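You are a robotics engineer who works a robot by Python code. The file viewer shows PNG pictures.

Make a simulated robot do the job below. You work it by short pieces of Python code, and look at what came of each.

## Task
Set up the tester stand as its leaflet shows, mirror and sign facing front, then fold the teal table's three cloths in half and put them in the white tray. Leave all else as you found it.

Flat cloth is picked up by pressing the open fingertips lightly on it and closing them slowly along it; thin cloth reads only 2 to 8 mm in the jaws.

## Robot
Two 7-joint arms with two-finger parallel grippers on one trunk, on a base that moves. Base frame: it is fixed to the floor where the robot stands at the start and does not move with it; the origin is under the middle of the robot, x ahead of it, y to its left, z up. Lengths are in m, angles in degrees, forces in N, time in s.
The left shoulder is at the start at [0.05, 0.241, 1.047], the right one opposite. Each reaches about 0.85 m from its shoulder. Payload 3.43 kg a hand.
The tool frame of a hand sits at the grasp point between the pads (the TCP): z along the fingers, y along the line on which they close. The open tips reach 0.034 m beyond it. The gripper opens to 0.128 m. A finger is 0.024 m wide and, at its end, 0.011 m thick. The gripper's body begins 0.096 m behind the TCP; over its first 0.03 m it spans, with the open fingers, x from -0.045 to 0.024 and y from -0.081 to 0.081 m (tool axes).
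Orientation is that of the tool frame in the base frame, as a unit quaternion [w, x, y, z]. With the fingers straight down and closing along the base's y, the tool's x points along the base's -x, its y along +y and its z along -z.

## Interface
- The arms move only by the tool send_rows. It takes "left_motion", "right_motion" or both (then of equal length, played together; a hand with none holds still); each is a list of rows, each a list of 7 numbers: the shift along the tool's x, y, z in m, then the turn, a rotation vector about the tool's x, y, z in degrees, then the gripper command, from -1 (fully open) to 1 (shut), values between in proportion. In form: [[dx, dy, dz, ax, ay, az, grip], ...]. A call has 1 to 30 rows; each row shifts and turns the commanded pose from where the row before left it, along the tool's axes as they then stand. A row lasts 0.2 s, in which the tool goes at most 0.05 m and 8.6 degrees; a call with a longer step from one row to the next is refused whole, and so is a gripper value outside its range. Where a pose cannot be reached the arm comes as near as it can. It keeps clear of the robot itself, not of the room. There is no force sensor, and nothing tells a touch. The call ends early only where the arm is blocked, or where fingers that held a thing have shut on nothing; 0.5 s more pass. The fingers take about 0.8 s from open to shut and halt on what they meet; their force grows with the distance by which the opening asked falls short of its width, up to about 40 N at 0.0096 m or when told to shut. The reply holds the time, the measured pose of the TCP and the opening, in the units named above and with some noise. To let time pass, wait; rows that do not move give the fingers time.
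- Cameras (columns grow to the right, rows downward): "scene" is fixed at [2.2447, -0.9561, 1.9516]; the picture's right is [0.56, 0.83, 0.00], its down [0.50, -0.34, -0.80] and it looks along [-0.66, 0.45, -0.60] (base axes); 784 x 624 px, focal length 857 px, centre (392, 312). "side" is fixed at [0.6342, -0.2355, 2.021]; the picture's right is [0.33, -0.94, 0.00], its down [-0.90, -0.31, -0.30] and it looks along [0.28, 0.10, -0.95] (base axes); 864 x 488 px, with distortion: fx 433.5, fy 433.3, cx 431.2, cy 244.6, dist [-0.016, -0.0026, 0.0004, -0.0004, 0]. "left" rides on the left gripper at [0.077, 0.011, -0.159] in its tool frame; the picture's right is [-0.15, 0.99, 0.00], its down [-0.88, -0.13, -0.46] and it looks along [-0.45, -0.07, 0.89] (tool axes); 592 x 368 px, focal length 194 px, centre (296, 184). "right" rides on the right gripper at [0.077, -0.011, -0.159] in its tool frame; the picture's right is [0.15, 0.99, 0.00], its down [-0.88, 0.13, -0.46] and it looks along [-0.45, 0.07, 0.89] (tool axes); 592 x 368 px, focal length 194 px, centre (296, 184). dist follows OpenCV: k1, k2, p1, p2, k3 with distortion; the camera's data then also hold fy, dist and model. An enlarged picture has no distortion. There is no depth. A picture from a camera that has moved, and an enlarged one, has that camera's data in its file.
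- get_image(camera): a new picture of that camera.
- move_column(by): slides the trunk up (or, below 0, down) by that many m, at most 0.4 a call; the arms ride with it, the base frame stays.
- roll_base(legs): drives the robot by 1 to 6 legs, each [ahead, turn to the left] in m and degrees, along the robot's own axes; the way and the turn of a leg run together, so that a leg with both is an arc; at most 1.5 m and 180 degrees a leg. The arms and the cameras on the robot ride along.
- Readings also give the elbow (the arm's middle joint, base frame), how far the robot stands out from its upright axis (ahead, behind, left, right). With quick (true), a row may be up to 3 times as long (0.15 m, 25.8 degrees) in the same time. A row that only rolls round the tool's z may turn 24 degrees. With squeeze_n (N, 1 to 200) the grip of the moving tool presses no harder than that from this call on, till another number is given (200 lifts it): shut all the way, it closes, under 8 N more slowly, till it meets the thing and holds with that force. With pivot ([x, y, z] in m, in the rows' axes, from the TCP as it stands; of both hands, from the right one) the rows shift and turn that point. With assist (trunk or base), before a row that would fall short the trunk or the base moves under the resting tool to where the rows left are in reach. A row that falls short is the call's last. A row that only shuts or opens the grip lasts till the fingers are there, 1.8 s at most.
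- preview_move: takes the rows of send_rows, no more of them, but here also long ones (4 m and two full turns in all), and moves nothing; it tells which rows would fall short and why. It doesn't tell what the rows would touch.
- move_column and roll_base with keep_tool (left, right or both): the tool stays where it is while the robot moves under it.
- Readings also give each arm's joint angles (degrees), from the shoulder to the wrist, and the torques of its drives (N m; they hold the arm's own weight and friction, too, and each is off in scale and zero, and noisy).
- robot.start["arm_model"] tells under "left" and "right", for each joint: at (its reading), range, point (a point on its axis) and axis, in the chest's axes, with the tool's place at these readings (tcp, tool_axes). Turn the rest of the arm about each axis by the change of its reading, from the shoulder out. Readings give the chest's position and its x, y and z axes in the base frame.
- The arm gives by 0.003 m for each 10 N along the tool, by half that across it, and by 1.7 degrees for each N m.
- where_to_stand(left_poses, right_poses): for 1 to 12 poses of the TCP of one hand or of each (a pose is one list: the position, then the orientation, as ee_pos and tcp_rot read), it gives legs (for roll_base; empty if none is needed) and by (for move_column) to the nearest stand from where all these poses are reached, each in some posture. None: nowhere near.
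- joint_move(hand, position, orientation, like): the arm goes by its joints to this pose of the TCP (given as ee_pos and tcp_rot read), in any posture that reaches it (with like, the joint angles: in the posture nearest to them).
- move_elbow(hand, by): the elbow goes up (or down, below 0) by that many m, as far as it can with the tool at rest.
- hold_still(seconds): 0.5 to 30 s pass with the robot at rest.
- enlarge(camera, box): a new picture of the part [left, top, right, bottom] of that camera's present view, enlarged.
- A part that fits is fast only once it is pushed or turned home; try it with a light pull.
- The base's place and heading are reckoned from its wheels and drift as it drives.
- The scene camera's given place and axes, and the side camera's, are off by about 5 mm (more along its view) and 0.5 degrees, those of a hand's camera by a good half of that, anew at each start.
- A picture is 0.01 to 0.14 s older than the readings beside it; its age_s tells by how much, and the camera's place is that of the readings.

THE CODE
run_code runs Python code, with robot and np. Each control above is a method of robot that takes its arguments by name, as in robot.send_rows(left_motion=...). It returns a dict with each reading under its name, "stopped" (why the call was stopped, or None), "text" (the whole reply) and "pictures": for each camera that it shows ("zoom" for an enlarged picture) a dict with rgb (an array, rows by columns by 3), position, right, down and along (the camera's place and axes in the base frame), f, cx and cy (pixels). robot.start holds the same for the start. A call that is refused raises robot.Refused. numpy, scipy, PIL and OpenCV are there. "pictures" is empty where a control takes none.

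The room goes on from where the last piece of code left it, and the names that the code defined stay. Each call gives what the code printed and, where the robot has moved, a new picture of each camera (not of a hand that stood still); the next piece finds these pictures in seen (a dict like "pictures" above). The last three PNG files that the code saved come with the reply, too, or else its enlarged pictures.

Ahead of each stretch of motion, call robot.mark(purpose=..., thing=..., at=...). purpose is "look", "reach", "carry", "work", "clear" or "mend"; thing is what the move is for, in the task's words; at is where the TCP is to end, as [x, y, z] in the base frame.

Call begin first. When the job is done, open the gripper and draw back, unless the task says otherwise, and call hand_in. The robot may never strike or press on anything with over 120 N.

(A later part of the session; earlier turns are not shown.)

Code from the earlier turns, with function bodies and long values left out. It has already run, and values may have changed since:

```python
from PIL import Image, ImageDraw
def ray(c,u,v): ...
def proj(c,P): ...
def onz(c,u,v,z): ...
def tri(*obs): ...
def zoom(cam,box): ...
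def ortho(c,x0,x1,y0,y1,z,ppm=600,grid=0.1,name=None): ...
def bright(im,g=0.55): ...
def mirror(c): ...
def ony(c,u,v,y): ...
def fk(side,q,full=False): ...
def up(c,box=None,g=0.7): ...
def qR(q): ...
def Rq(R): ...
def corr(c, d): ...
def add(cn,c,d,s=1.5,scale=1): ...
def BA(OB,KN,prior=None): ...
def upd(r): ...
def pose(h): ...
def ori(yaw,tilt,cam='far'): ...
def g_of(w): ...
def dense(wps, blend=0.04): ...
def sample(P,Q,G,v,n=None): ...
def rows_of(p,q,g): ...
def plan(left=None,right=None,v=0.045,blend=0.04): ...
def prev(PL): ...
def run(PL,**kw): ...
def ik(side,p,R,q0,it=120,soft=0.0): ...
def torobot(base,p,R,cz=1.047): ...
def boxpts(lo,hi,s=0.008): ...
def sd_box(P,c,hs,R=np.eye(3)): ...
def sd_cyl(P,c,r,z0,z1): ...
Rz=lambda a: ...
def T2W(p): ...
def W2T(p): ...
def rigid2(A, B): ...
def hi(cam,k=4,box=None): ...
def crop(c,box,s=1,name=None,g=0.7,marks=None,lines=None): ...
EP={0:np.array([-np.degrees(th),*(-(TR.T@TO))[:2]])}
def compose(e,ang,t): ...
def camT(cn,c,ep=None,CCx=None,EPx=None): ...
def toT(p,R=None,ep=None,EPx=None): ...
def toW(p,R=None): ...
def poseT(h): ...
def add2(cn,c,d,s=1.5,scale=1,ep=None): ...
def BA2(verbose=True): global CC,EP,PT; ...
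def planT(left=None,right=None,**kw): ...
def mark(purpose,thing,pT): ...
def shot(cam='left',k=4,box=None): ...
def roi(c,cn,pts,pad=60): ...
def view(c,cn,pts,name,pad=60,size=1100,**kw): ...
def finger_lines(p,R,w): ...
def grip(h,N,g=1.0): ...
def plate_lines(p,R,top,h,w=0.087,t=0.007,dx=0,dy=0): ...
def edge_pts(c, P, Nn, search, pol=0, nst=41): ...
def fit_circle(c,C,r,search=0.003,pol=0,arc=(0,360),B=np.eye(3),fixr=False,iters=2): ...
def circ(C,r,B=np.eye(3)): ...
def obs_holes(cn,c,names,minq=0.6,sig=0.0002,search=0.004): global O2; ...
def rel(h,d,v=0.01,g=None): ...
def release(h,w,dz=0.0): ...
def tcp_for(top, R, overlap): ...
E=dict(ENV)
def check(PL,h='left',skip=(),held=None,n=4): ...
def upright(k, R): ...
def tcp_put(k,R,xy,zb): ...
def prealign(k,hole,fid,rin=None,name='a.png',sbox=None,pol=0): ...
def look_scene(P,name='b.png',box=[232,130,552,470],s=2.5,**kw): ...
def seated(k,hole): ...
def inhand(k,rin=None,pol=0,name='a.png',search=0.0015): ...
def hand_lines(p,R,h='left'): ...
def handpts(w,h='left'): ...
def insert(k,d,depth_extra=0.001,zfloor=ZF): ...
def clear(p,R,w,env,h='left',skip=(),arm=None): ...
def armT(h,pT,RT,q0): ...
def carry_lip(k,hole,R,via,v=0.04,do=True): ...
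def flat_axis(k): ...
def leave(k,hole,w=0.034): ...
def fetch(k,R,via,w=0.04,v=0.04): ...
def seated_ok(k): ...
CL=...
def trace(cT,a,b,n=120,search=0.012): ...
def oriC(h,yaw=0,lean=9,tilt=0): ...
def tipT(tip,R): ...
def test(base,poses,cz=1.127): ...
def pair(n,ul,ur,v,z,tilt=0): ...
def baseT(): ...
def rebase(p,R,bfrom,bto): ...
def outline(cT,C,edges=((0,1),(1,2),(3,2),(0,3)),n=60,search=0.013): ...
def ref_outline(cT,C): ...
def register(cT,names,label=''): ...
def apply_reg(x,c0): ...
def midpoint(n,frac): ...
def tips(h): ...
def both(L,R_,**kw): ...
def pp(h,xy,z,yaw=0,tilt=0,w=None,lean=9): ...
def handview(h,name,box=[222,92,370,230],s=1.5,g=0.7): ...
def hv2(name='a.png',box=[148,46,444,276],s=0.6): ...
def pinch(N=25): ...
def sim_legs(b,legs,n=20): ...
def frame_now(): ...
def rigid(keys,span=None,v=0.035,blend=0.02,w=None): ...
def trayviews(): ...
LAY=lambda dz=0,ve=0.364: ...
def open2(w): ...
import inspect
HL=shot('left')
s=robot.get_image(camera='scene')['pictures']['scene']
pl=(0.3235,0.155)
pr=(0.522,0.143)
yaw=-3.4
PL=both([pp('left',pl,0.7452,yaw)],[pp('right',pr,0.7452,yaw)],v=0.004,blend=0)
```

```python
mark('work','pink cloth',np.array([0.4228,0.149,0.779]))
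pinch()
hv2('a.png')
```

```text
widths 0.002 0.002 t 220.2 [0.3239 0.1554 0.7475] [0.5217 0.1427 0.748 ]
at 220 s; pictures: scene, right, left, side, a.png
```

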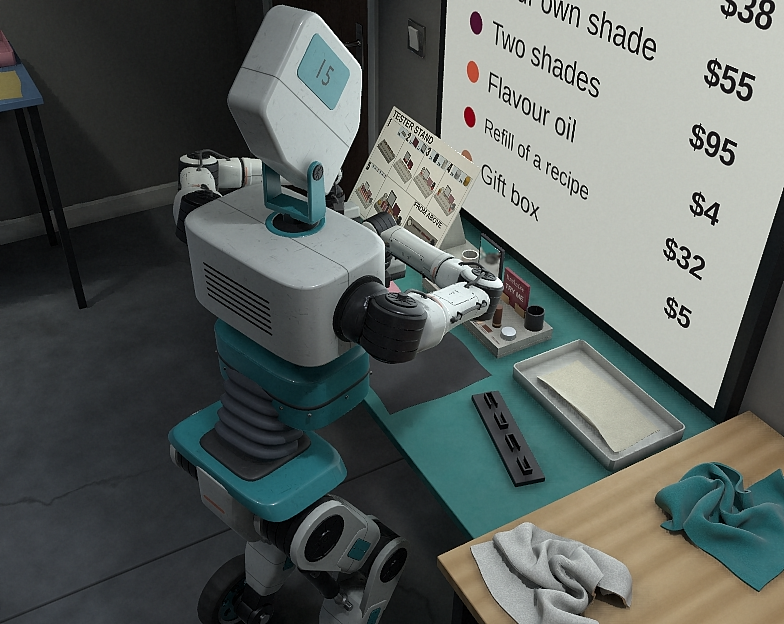

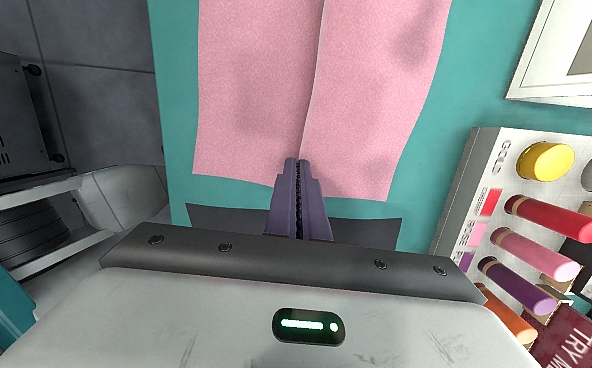

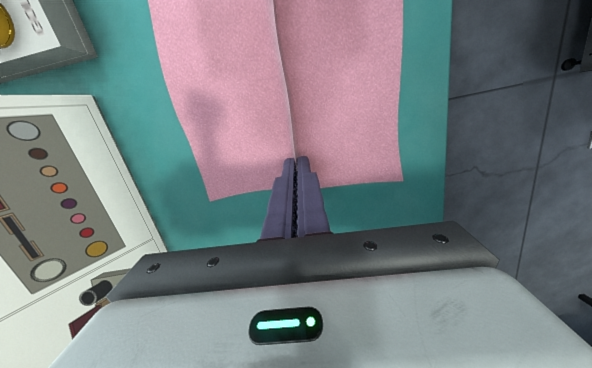

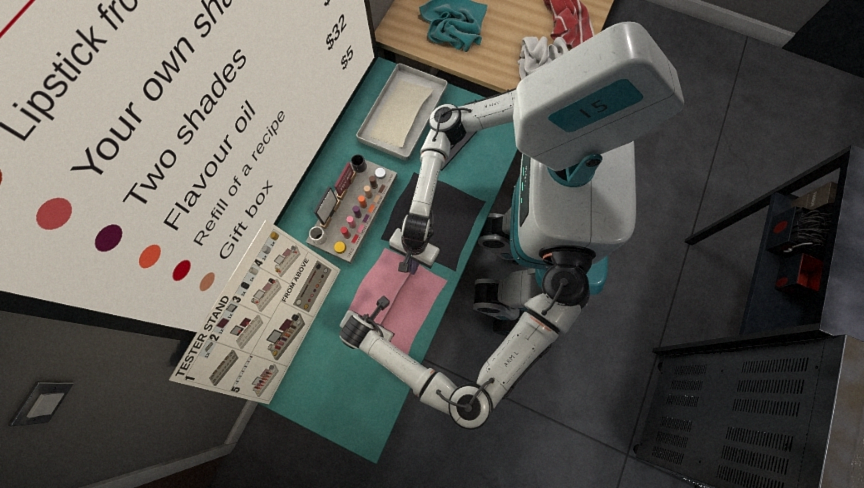

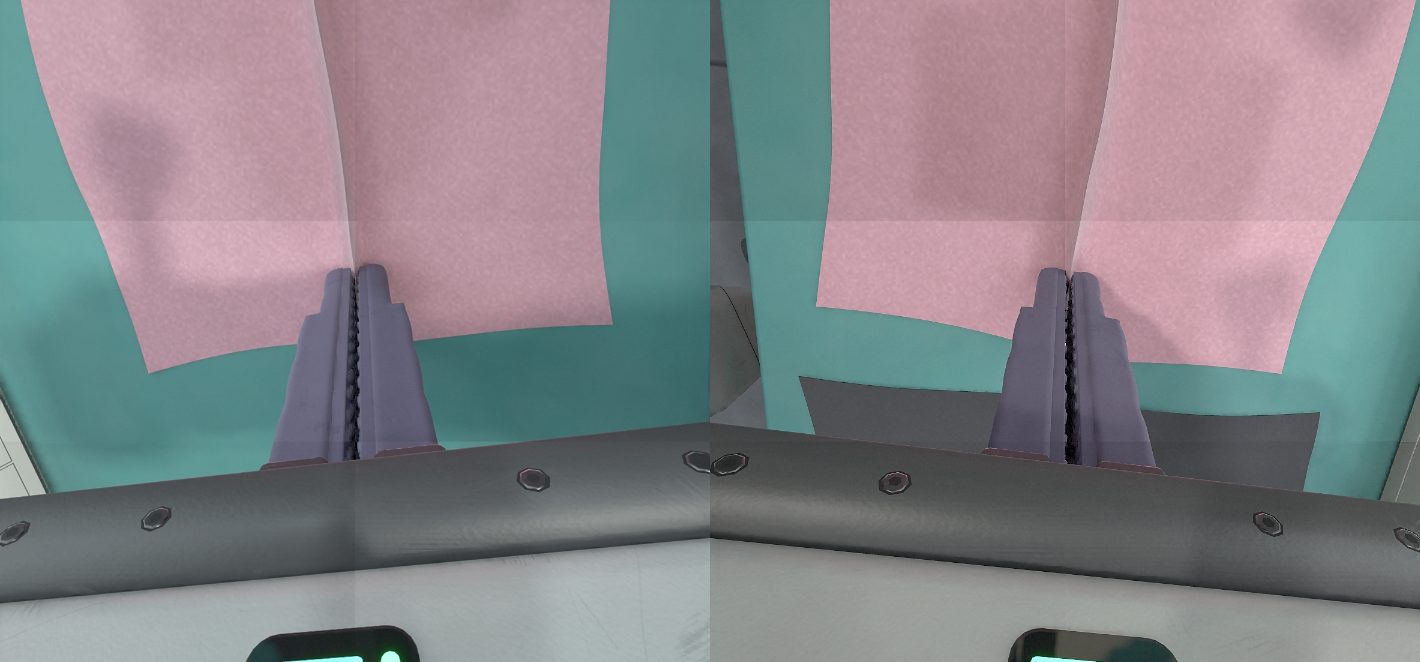

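```python
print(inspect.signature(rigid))
f,s0=frame_now(); print(f,s0)
PL=rigid([[f[0],f[1],0.875,f[3],0],[0.465,0.13,0.925,5,0]],v=0.025,blend=0.025)
check(PL,'left');check(PL,'right');print(prev(PL))
b=baseT(); 
for a in(0,-10,-20):
    bt=b+[0,0,a]
    for sg in(-1,1):
        p=np.array([0.465,0.13,0.925])+sg*0.127*Rz(5)[:,0]
        print(a,sg,rebase(p,np.eye(3),b,bt)[0])
```

```text
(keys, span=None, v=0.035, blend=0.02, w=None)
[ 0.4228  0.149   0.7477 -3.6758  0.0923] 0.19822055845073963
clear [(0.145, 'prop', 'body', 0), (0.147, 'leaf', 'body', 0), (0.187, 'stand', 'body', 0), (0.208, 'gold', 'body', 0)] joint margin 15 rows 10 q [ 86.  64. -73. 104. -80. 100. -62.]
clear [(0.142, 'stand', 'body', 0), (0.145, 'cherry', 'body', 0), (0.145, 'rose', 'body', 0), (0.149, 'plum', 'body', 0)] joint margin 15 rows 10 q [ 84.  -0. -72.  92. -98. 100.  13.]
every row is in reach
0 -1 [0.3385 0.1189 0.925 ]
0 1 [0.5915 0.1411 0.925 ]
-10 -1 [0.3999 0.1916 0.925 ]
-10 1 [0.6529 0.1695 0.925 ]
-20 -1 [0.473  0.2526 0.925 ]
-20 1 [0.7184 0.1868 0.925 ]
at 220 s; pictures: scene, side
```

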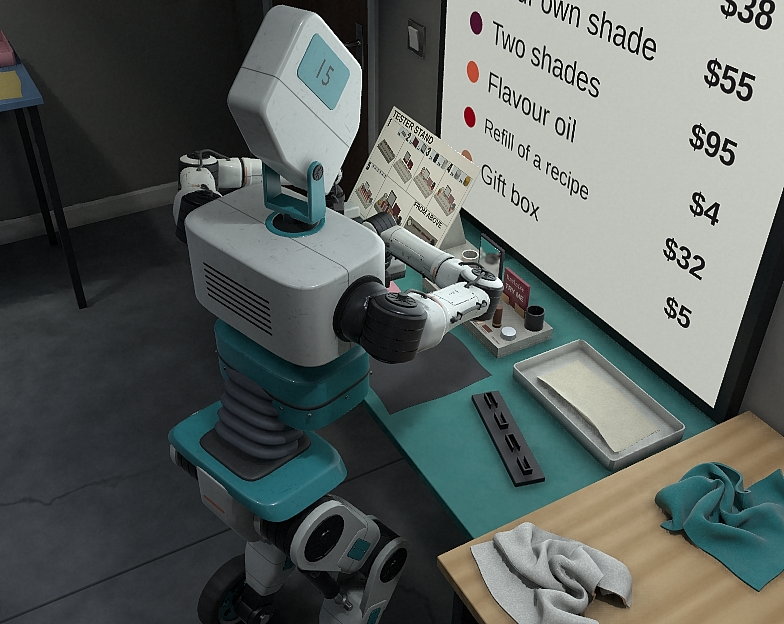

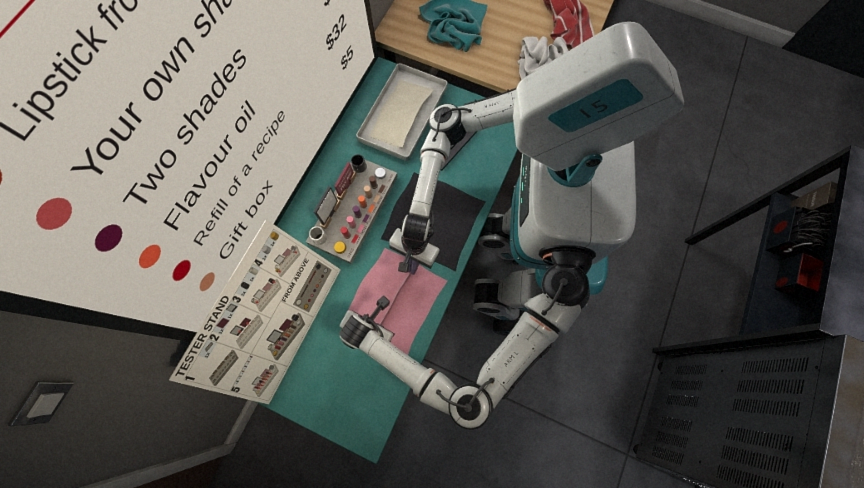

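```python
mark('work','pink cloth',np.array([0.465,0.13,0.958]))
run(PL)
print(frame_now())
hv2('a.png')
```

```text
left n 10 err mm [-0.3 -0.1 -1.2] deg [-0.12 -0.06 -0.25] w 0.002 q [86.7, 64.2, -73.6, 103.7, -79.9, 99.3, -62.0] chest z 1.1234
right n 10 err mm [-0.6  0.3 -1.7] deg [-0.09 -0.63 -0.12] w 0.002 q [84.9, -0.7, -72.6, 91.2, -96.8, 99.3, 13.0] chest z 1.1234
(array([ 0.4647,  0.13  ,  0.9235,  5.1208, -0.1265]), np.float64(0.19820182956159463))
at 223 s; pictures: scene, right, left, side, a.png
```

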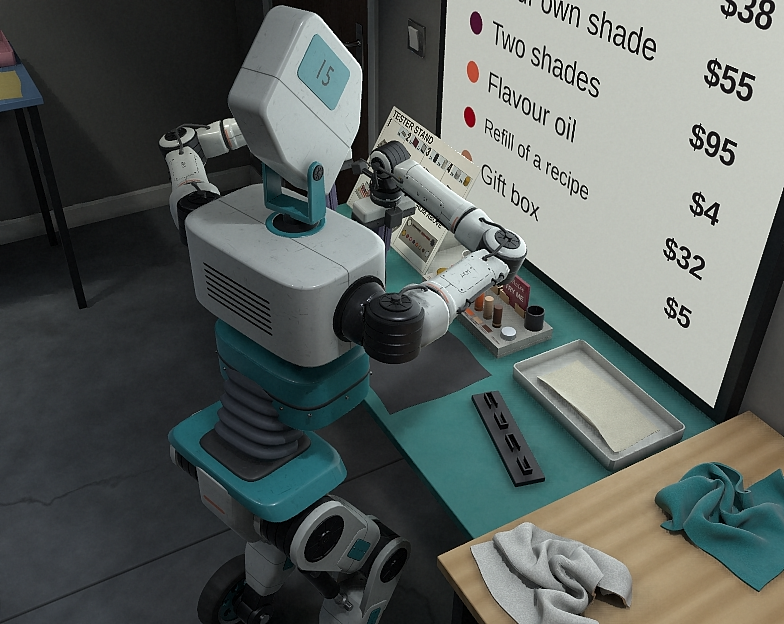

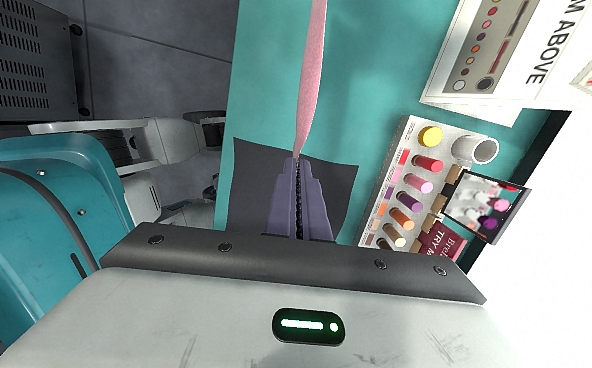

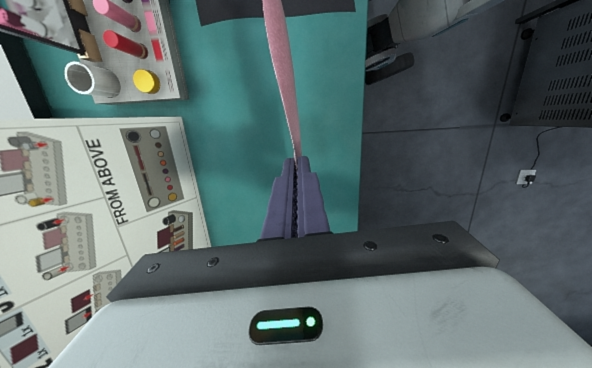

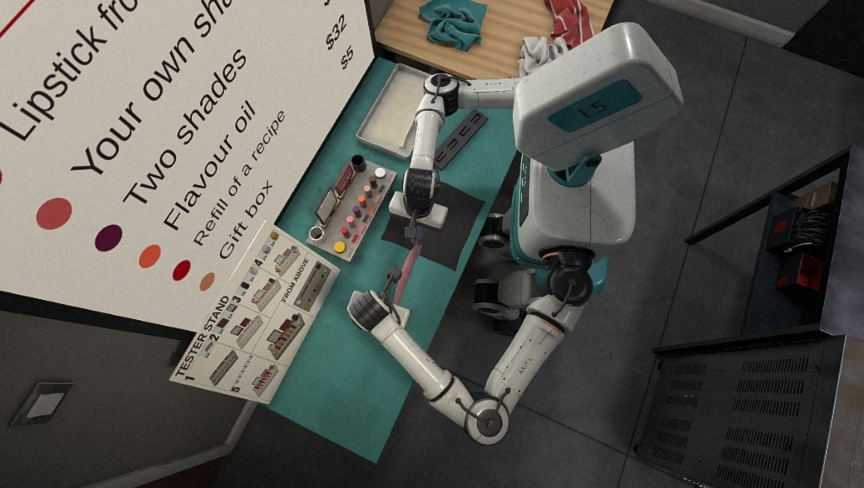

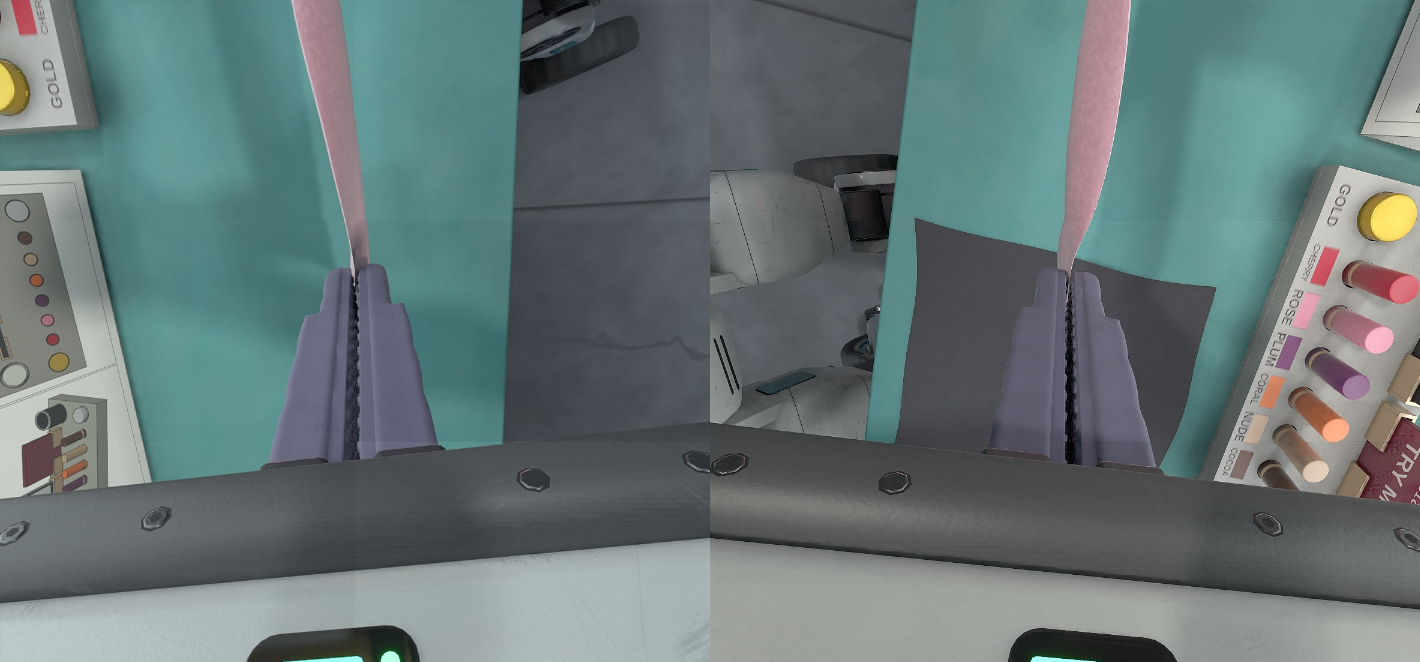

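```python
mark('carry','pink cloth',np.array([1.001,0.384,0.80]))
r=upd(robot.roll_base(legs=[[0,-20]]))
EP[6]=EP[5].copy(); CUR=6
print(baseT(), frame_now())
HL=shot('left')
x,c0=register(camT('left',HL),['black'],'left')
HR=shot('right')
ortho(camT('left',HL),0.4,1.2,-0.05,0.55,0.745,ppm=1200,name='a.png')
```

```text
[ 0.7866 -0.1937 88.1632] (array([  0.5935,   0.2191,   0.9231, -14.5816,  -0.0623]), np.float64(0.1986743339964038))
left yaw 0.24 shift mm [-2.1 -1.3] about [0.61  0.178] inliers 114/120
at 227 s; pictures: scene, right, left, side, a.png
```

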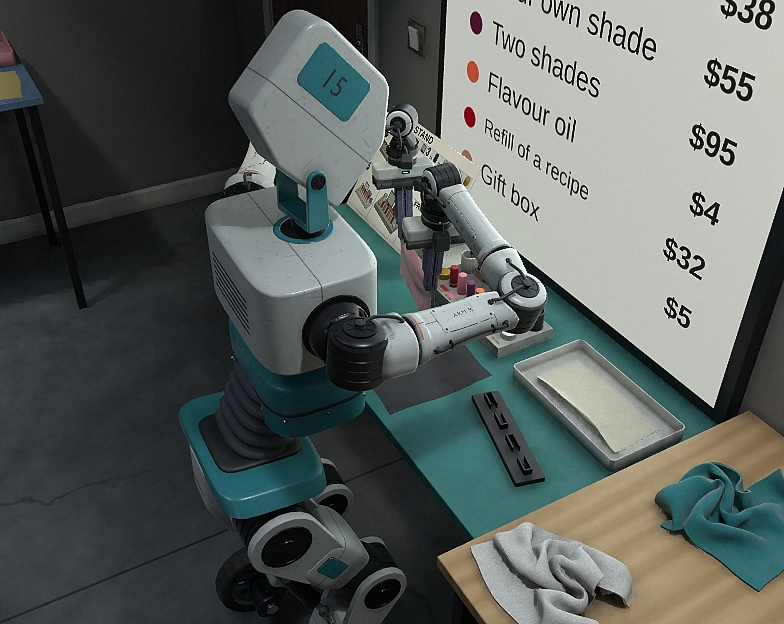

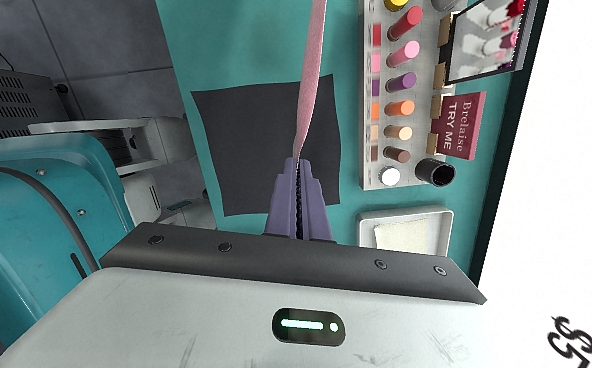

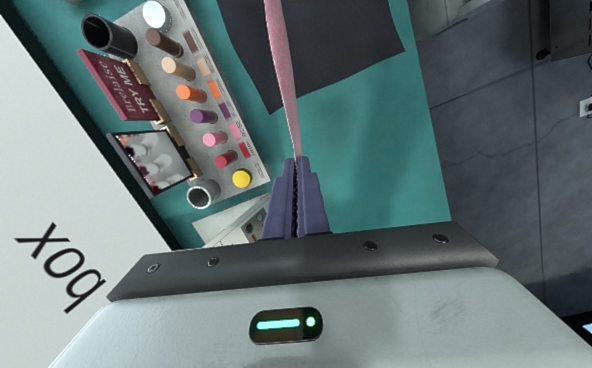

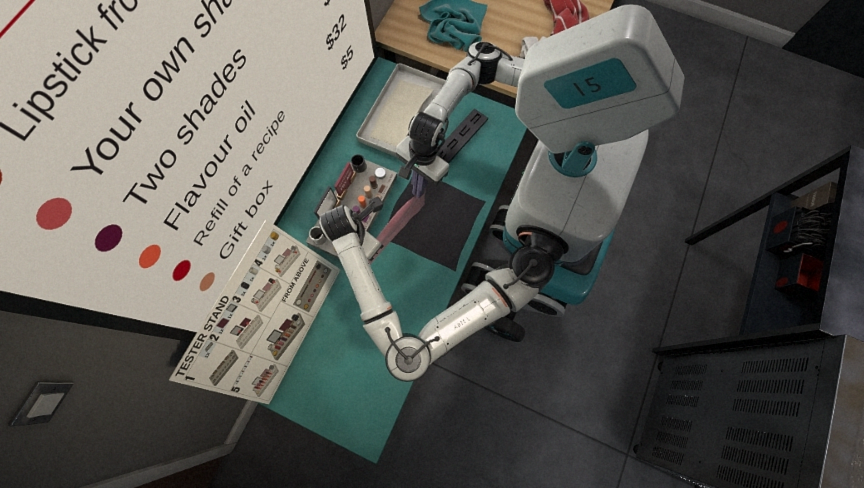

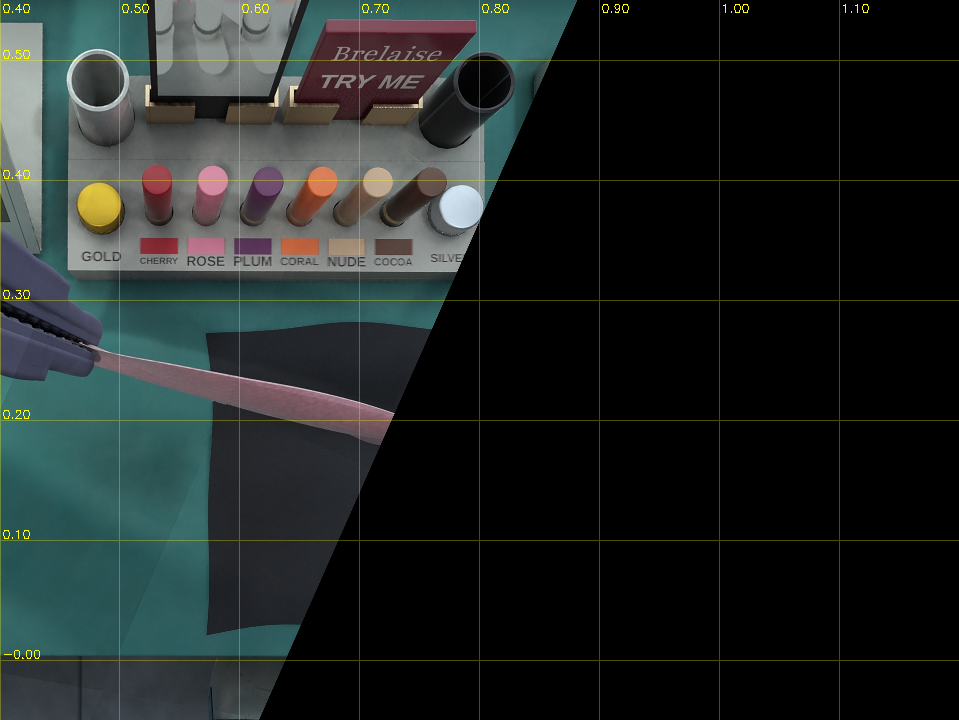

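```python
apply_reg(x,c0)
print(baseT(),frame_now())
PL=rigid([[0.84,0.245,0.925,-9,8],[0.975,0.33,0.925,-5,20],[1.0,0.42,0.917,-2,29],[1.001,0.461,0.893,0,35]],v=0.03,blend=0.03)
check(PL,'left');check(PL,'right');print(prev(PL))
cs,cd=trayviews()
```

```text
[ 0.7861 -0.1942 88.4049] (array([  0.5912,   0.2177,   0.9231, -14.3399,  -0.0623]), np.float64(0.1986743339964036))
clear [(0.11, 'wall', 'fin', 20), (0.114, 'trayF', 'fin', 20), (0.116, 'trayL', 'fin', 20), (0.123, 'cocoa', 'fin', 9)] joint margin 16 rows 20 q [  88.   -4.  -90.   60. -121.   68.  -21.]
clear [(0.099, 'wood', 'fin', 20), (0.11, 'wall', 'fin', 20), (0.114, 'trayF', 'fin', 20), (0.116, 'trayR', 'fin', 20)] joint margin 15 rows 20 q [  70.   52.  -63.   86. -111.   65.  -64.]
every row is in reach
at 227 s; pictures: scene, side, a.png, b.png
```

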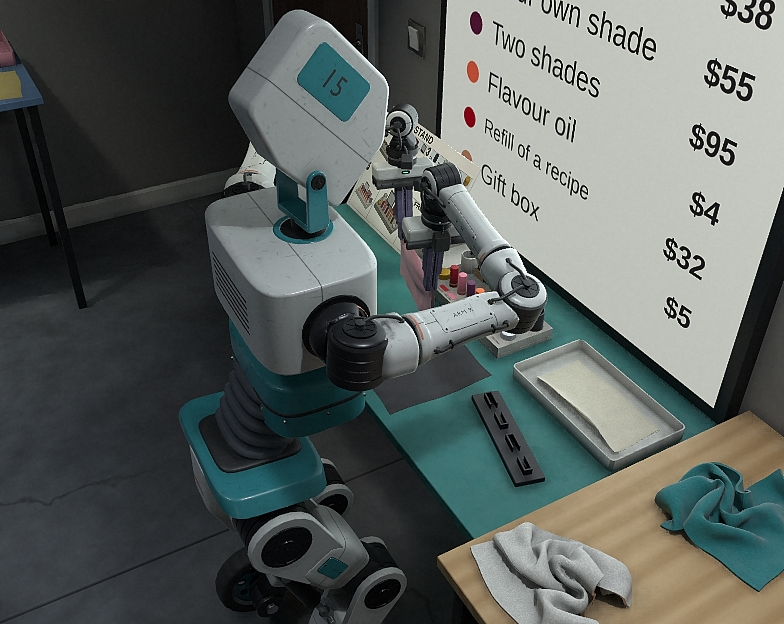

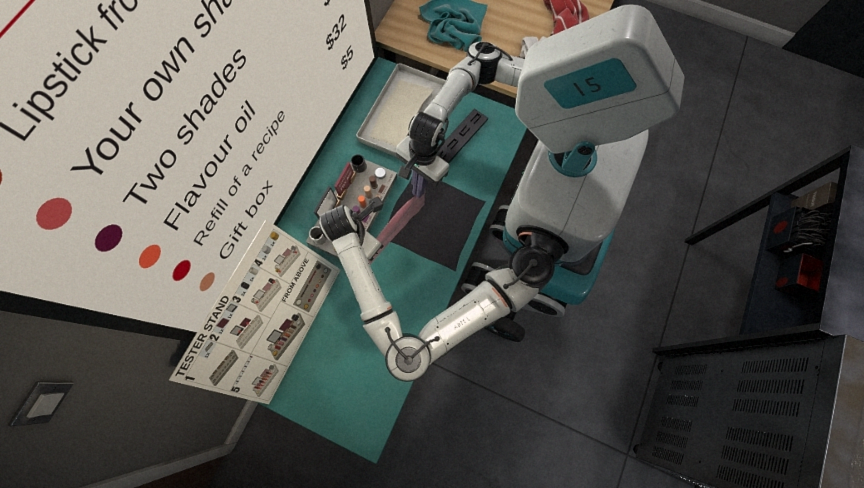

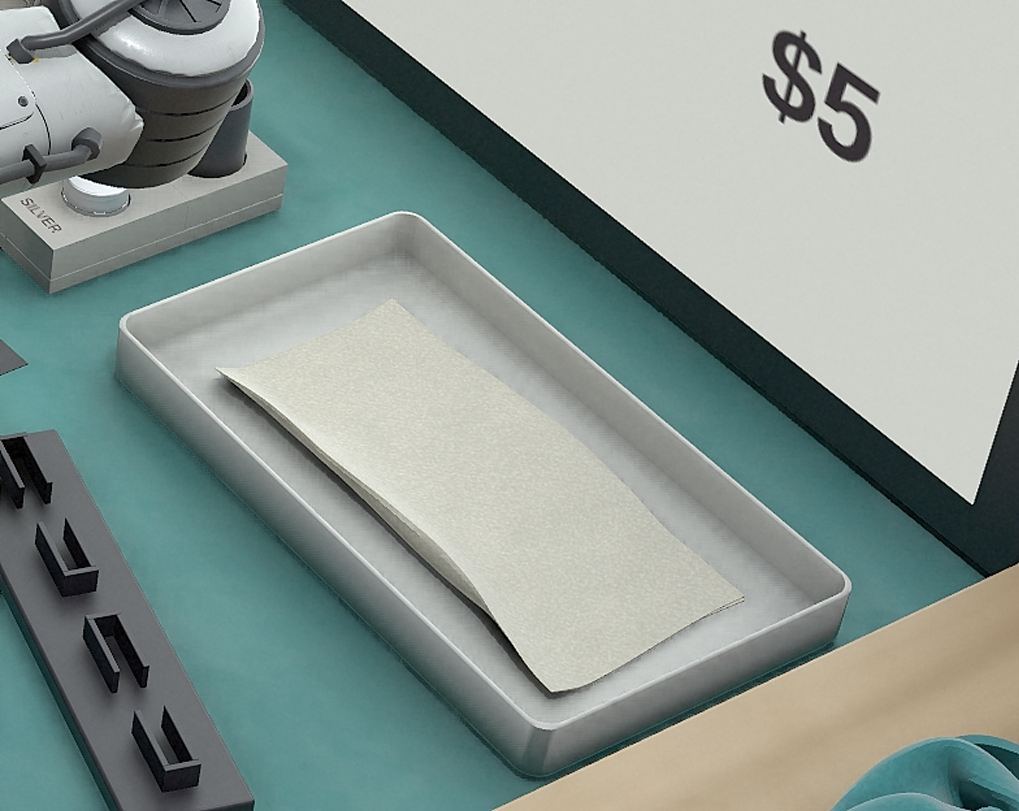

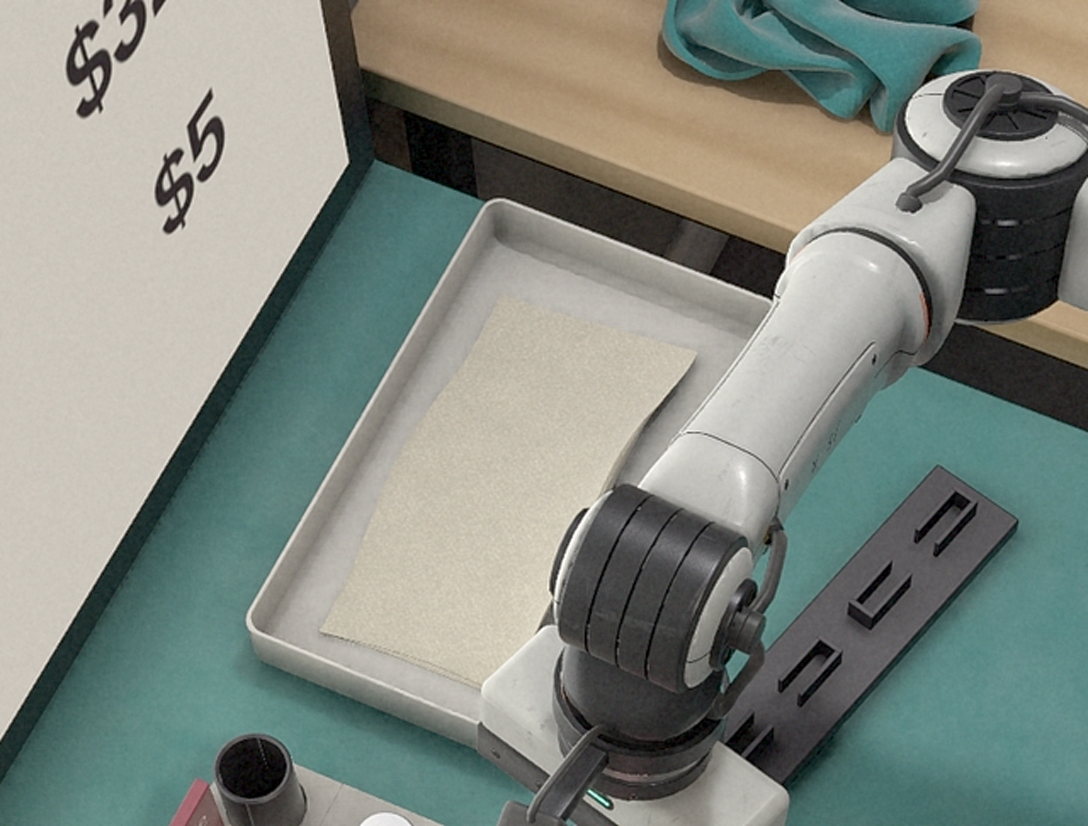

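```python
run(PL)
print(frame_now())
cs,cd=trayviews()
hv2('c.png')
```

```text
left n 20 err mm [ 0.4 -0.5  0.8] deg [-0.14 -0.02 -0.3 ] w 0.002 q [88.5, -3.8, -89.7, 60.7, -120.7, 67.6, -21.1] chest z 1.1234
right n 20 err mm [ 0.3  0.2 -0.6] deg [-0.13 -0.42 -0.06] w 0.002 q [72.5, 52.4, -66.3, 85.6, -110.2, 63.9, -63.0] chest z 1.1234
(array([ 1.0016,  0.4608,  0.893 ,  0.2131, 34.8414]), np.float64(0.1986289764371497))
at 233 s; pictures: scene, right, left, side, a.png, b.png, c.png
```

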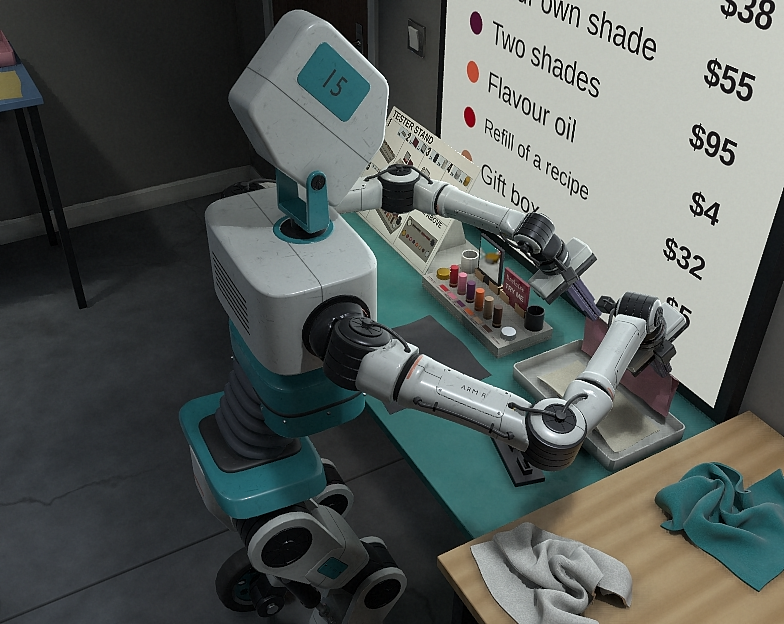

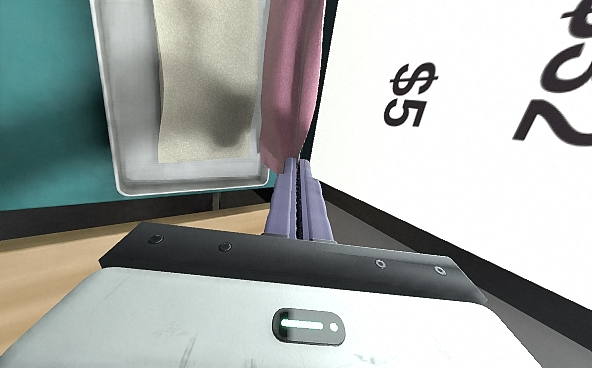

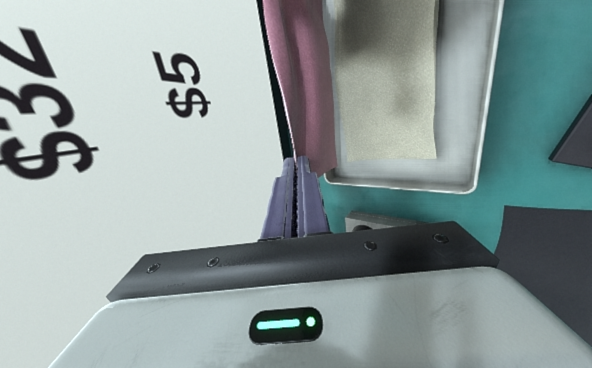

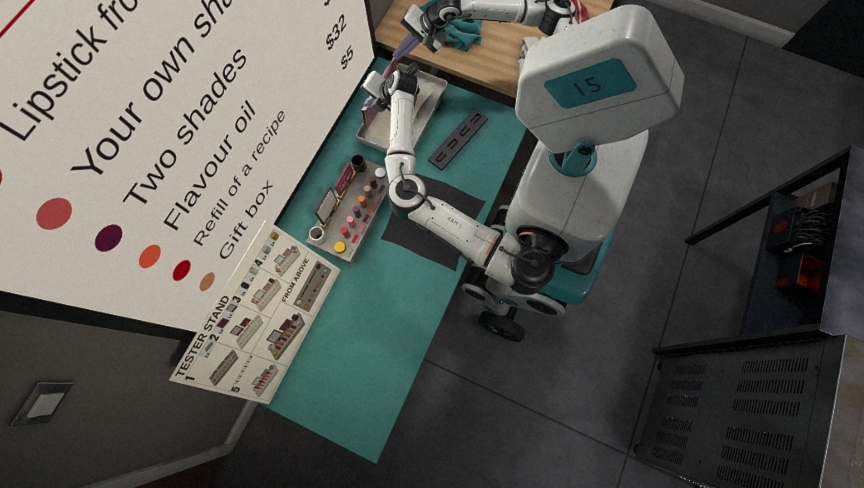

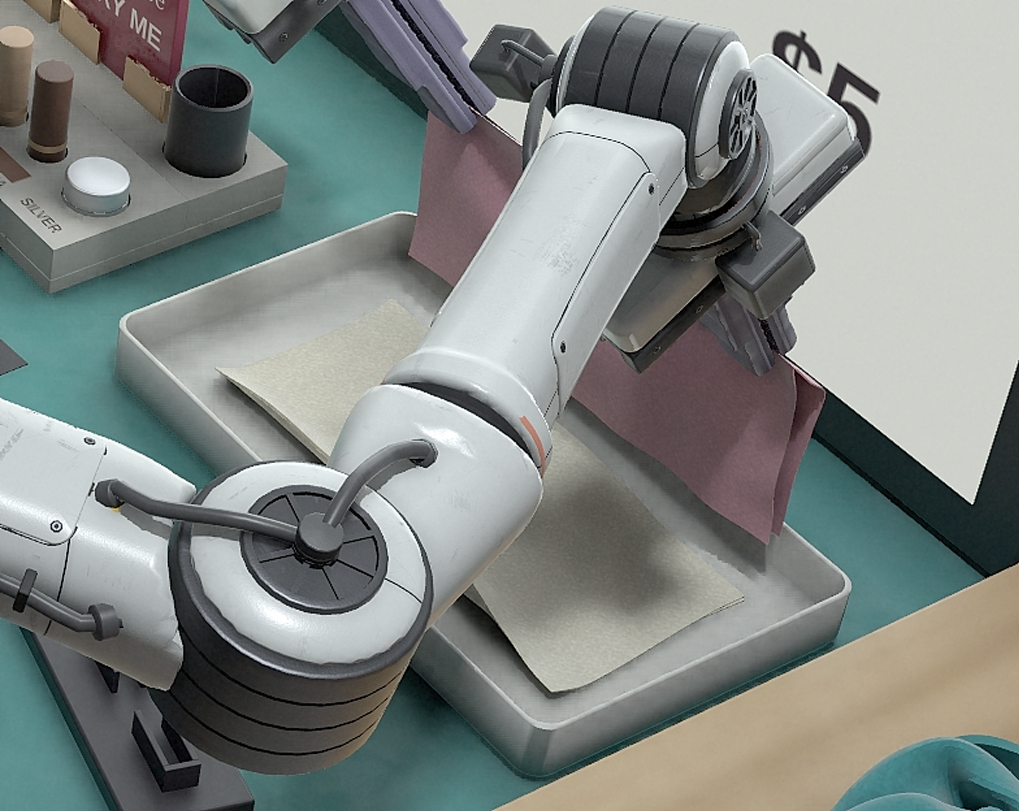

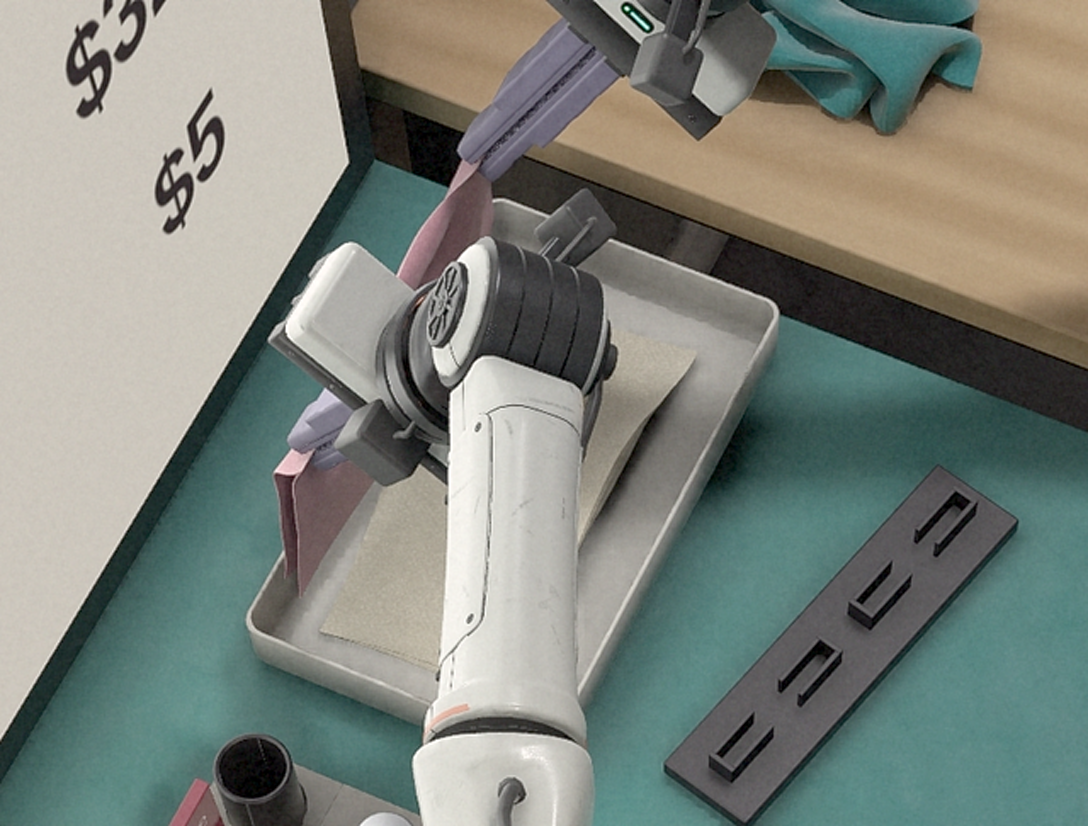

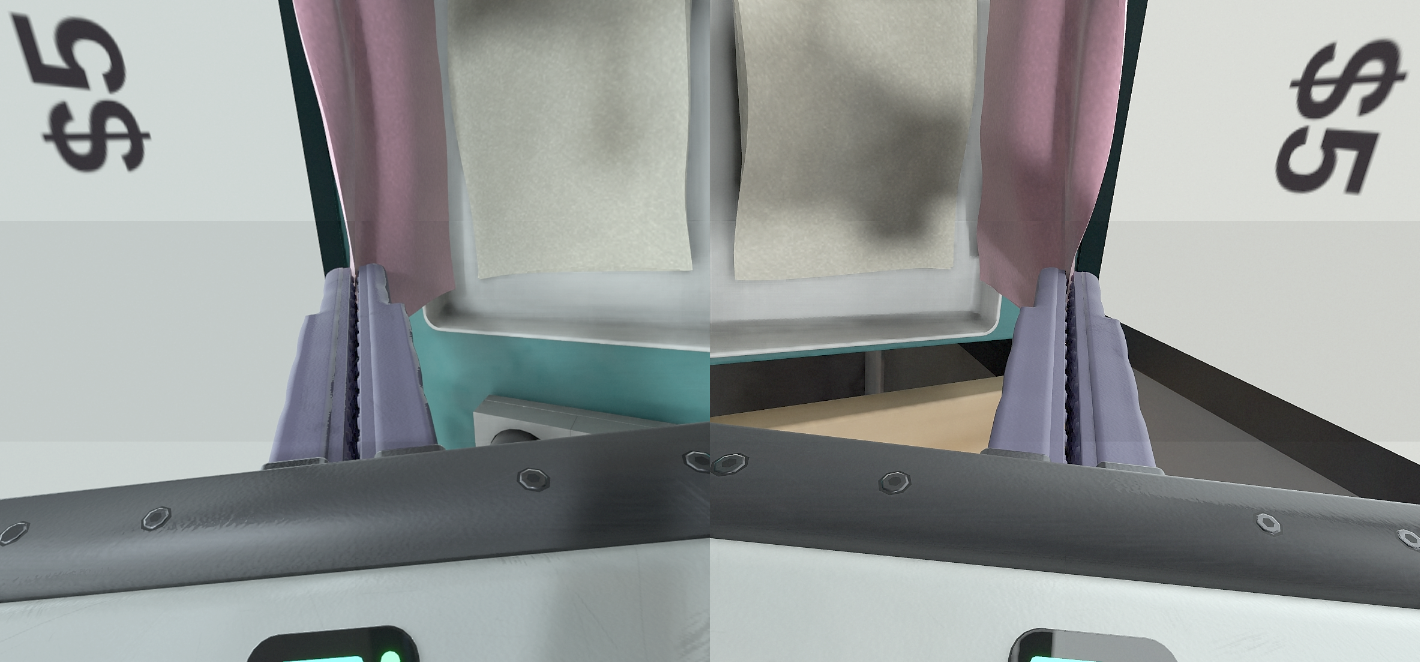

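```python
A=camT('scene',crop(cs,[0,0,784,624],1.3)); B=camT('side',crop(cd,[120,0,760,488],1.7))
Lc=shot('left',4,[148,46,444,276]); Lc=camT('left',crop(Lc,[0,0,9999,9999],0.6))
Rc=shot('right',4,[148,46,444,276]); Rc=camT('right',crop(Rc,[0,0,9999,9999],0.6))
print('pink L bottom near',tri((A,409,254),(B,300,596),(Lc,451,290)))
print('pink R bottom near',tri((A,768,544),(Rc,978-710,275)))
print('cream far L',tri((A,392,299),(B,320,633),(Lc,479,277)))
print('cream near L',tri((A,216,369),(Lc,692,270)))
print('cream near R',tri((A,553,691),(B,696,352),(Rc,735-710,279)))
print('cream far R',tri((A,745,600),(Rc,952-710,268)))
```

```text
pink L bottom near (array([0.8718, 0.4721, 0.7788]), np.float64(0.0019049203066989922))
pink R bottom near (array([1.1218, 0.4739, 0.7831]), np.float64(0.0009783781125105324))
cream far L (array([0.8717, 0.4649, 0.7494]), np.float64(0.0012873464184720617))
cream near L (array([0.8799, 0.3445, 0.7598]), np.float64(0.0005911795563122159))
cream near R (array([1.1282, 0.3464, 0.7562]), np.float64(0.002402432720843044))
cream far R (array([1.1238, 0.4677, 0.7528]), np.float64(0.0004904004467982134))
at 233 s; pictures: 728_zoom.png, 729_zoom.png, 730_zoom.png
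```

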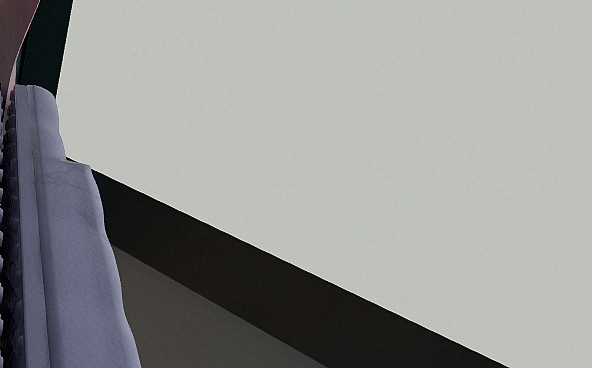

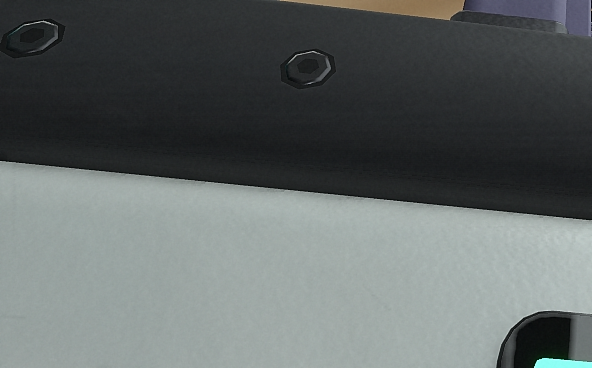

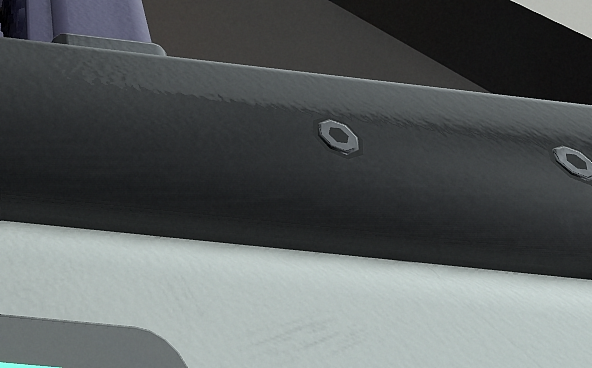

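```python
keys=[[1.002,0.459,0.867,0,35],[1.002,0.431,0.846,0,35],[1.002,0.388,0.803,0,35],[1.002,0.360,0.7735,0,35]]
PL=rigid(keys,v=0.014,blend=0.008)
check(PL,'left');check(PL,'right'); t=prev(PL); print(t)
if 'every row is in reach' in t:
    run(PL); print(frame_now())
    cs,cd=trayviews(); hv2('c.png')
```

```text
clear [(0.018, 'tray', 'fin', 13), (0.021, 'trayN', 'fin', 13), (0.042, 'trayL', 'fin', 13), (0.064, 'rack', 'body', 13)] joint margin 19 rows 13 q [  78.    1. -100.   82. -137.   69.    3.]
clear [(0.018, 'tray', 'fin', 13), (0.021, 'trayN', 'fin', 13), (0.04, 'trayR', 'fin', 13), (0.042, 'wood', 'body', 12)] joint margin 38 rows 13 q [  55.   66.  -71.  106. -124.   48.  -48.]
every row is in reach
left n 13 err mm [ 0.6 -0.1 -0.9] deg [ 0.27 -0.33  0.24] w 0.002 q [77.6, 0.5, -100.0, 82.1, -137.6, 69.0, 3.4] chest z 1.1234
right n 13 err mm [-0.2 -0.  -0. ] deg [0.02 0.46 0.2 ] w 0.002 q [53.8, 66.3, -70.0, 105.7, -123.4, 47.6, -48.9] chest z 1.1234
(array([ 1.0021,  0.36  ,  0.7731, -0.0411, 35.1778]), np.float64(0.19749153502012565))
at 236 s; pictures: scene, right, left, side, a.png, b.png, c.png
```

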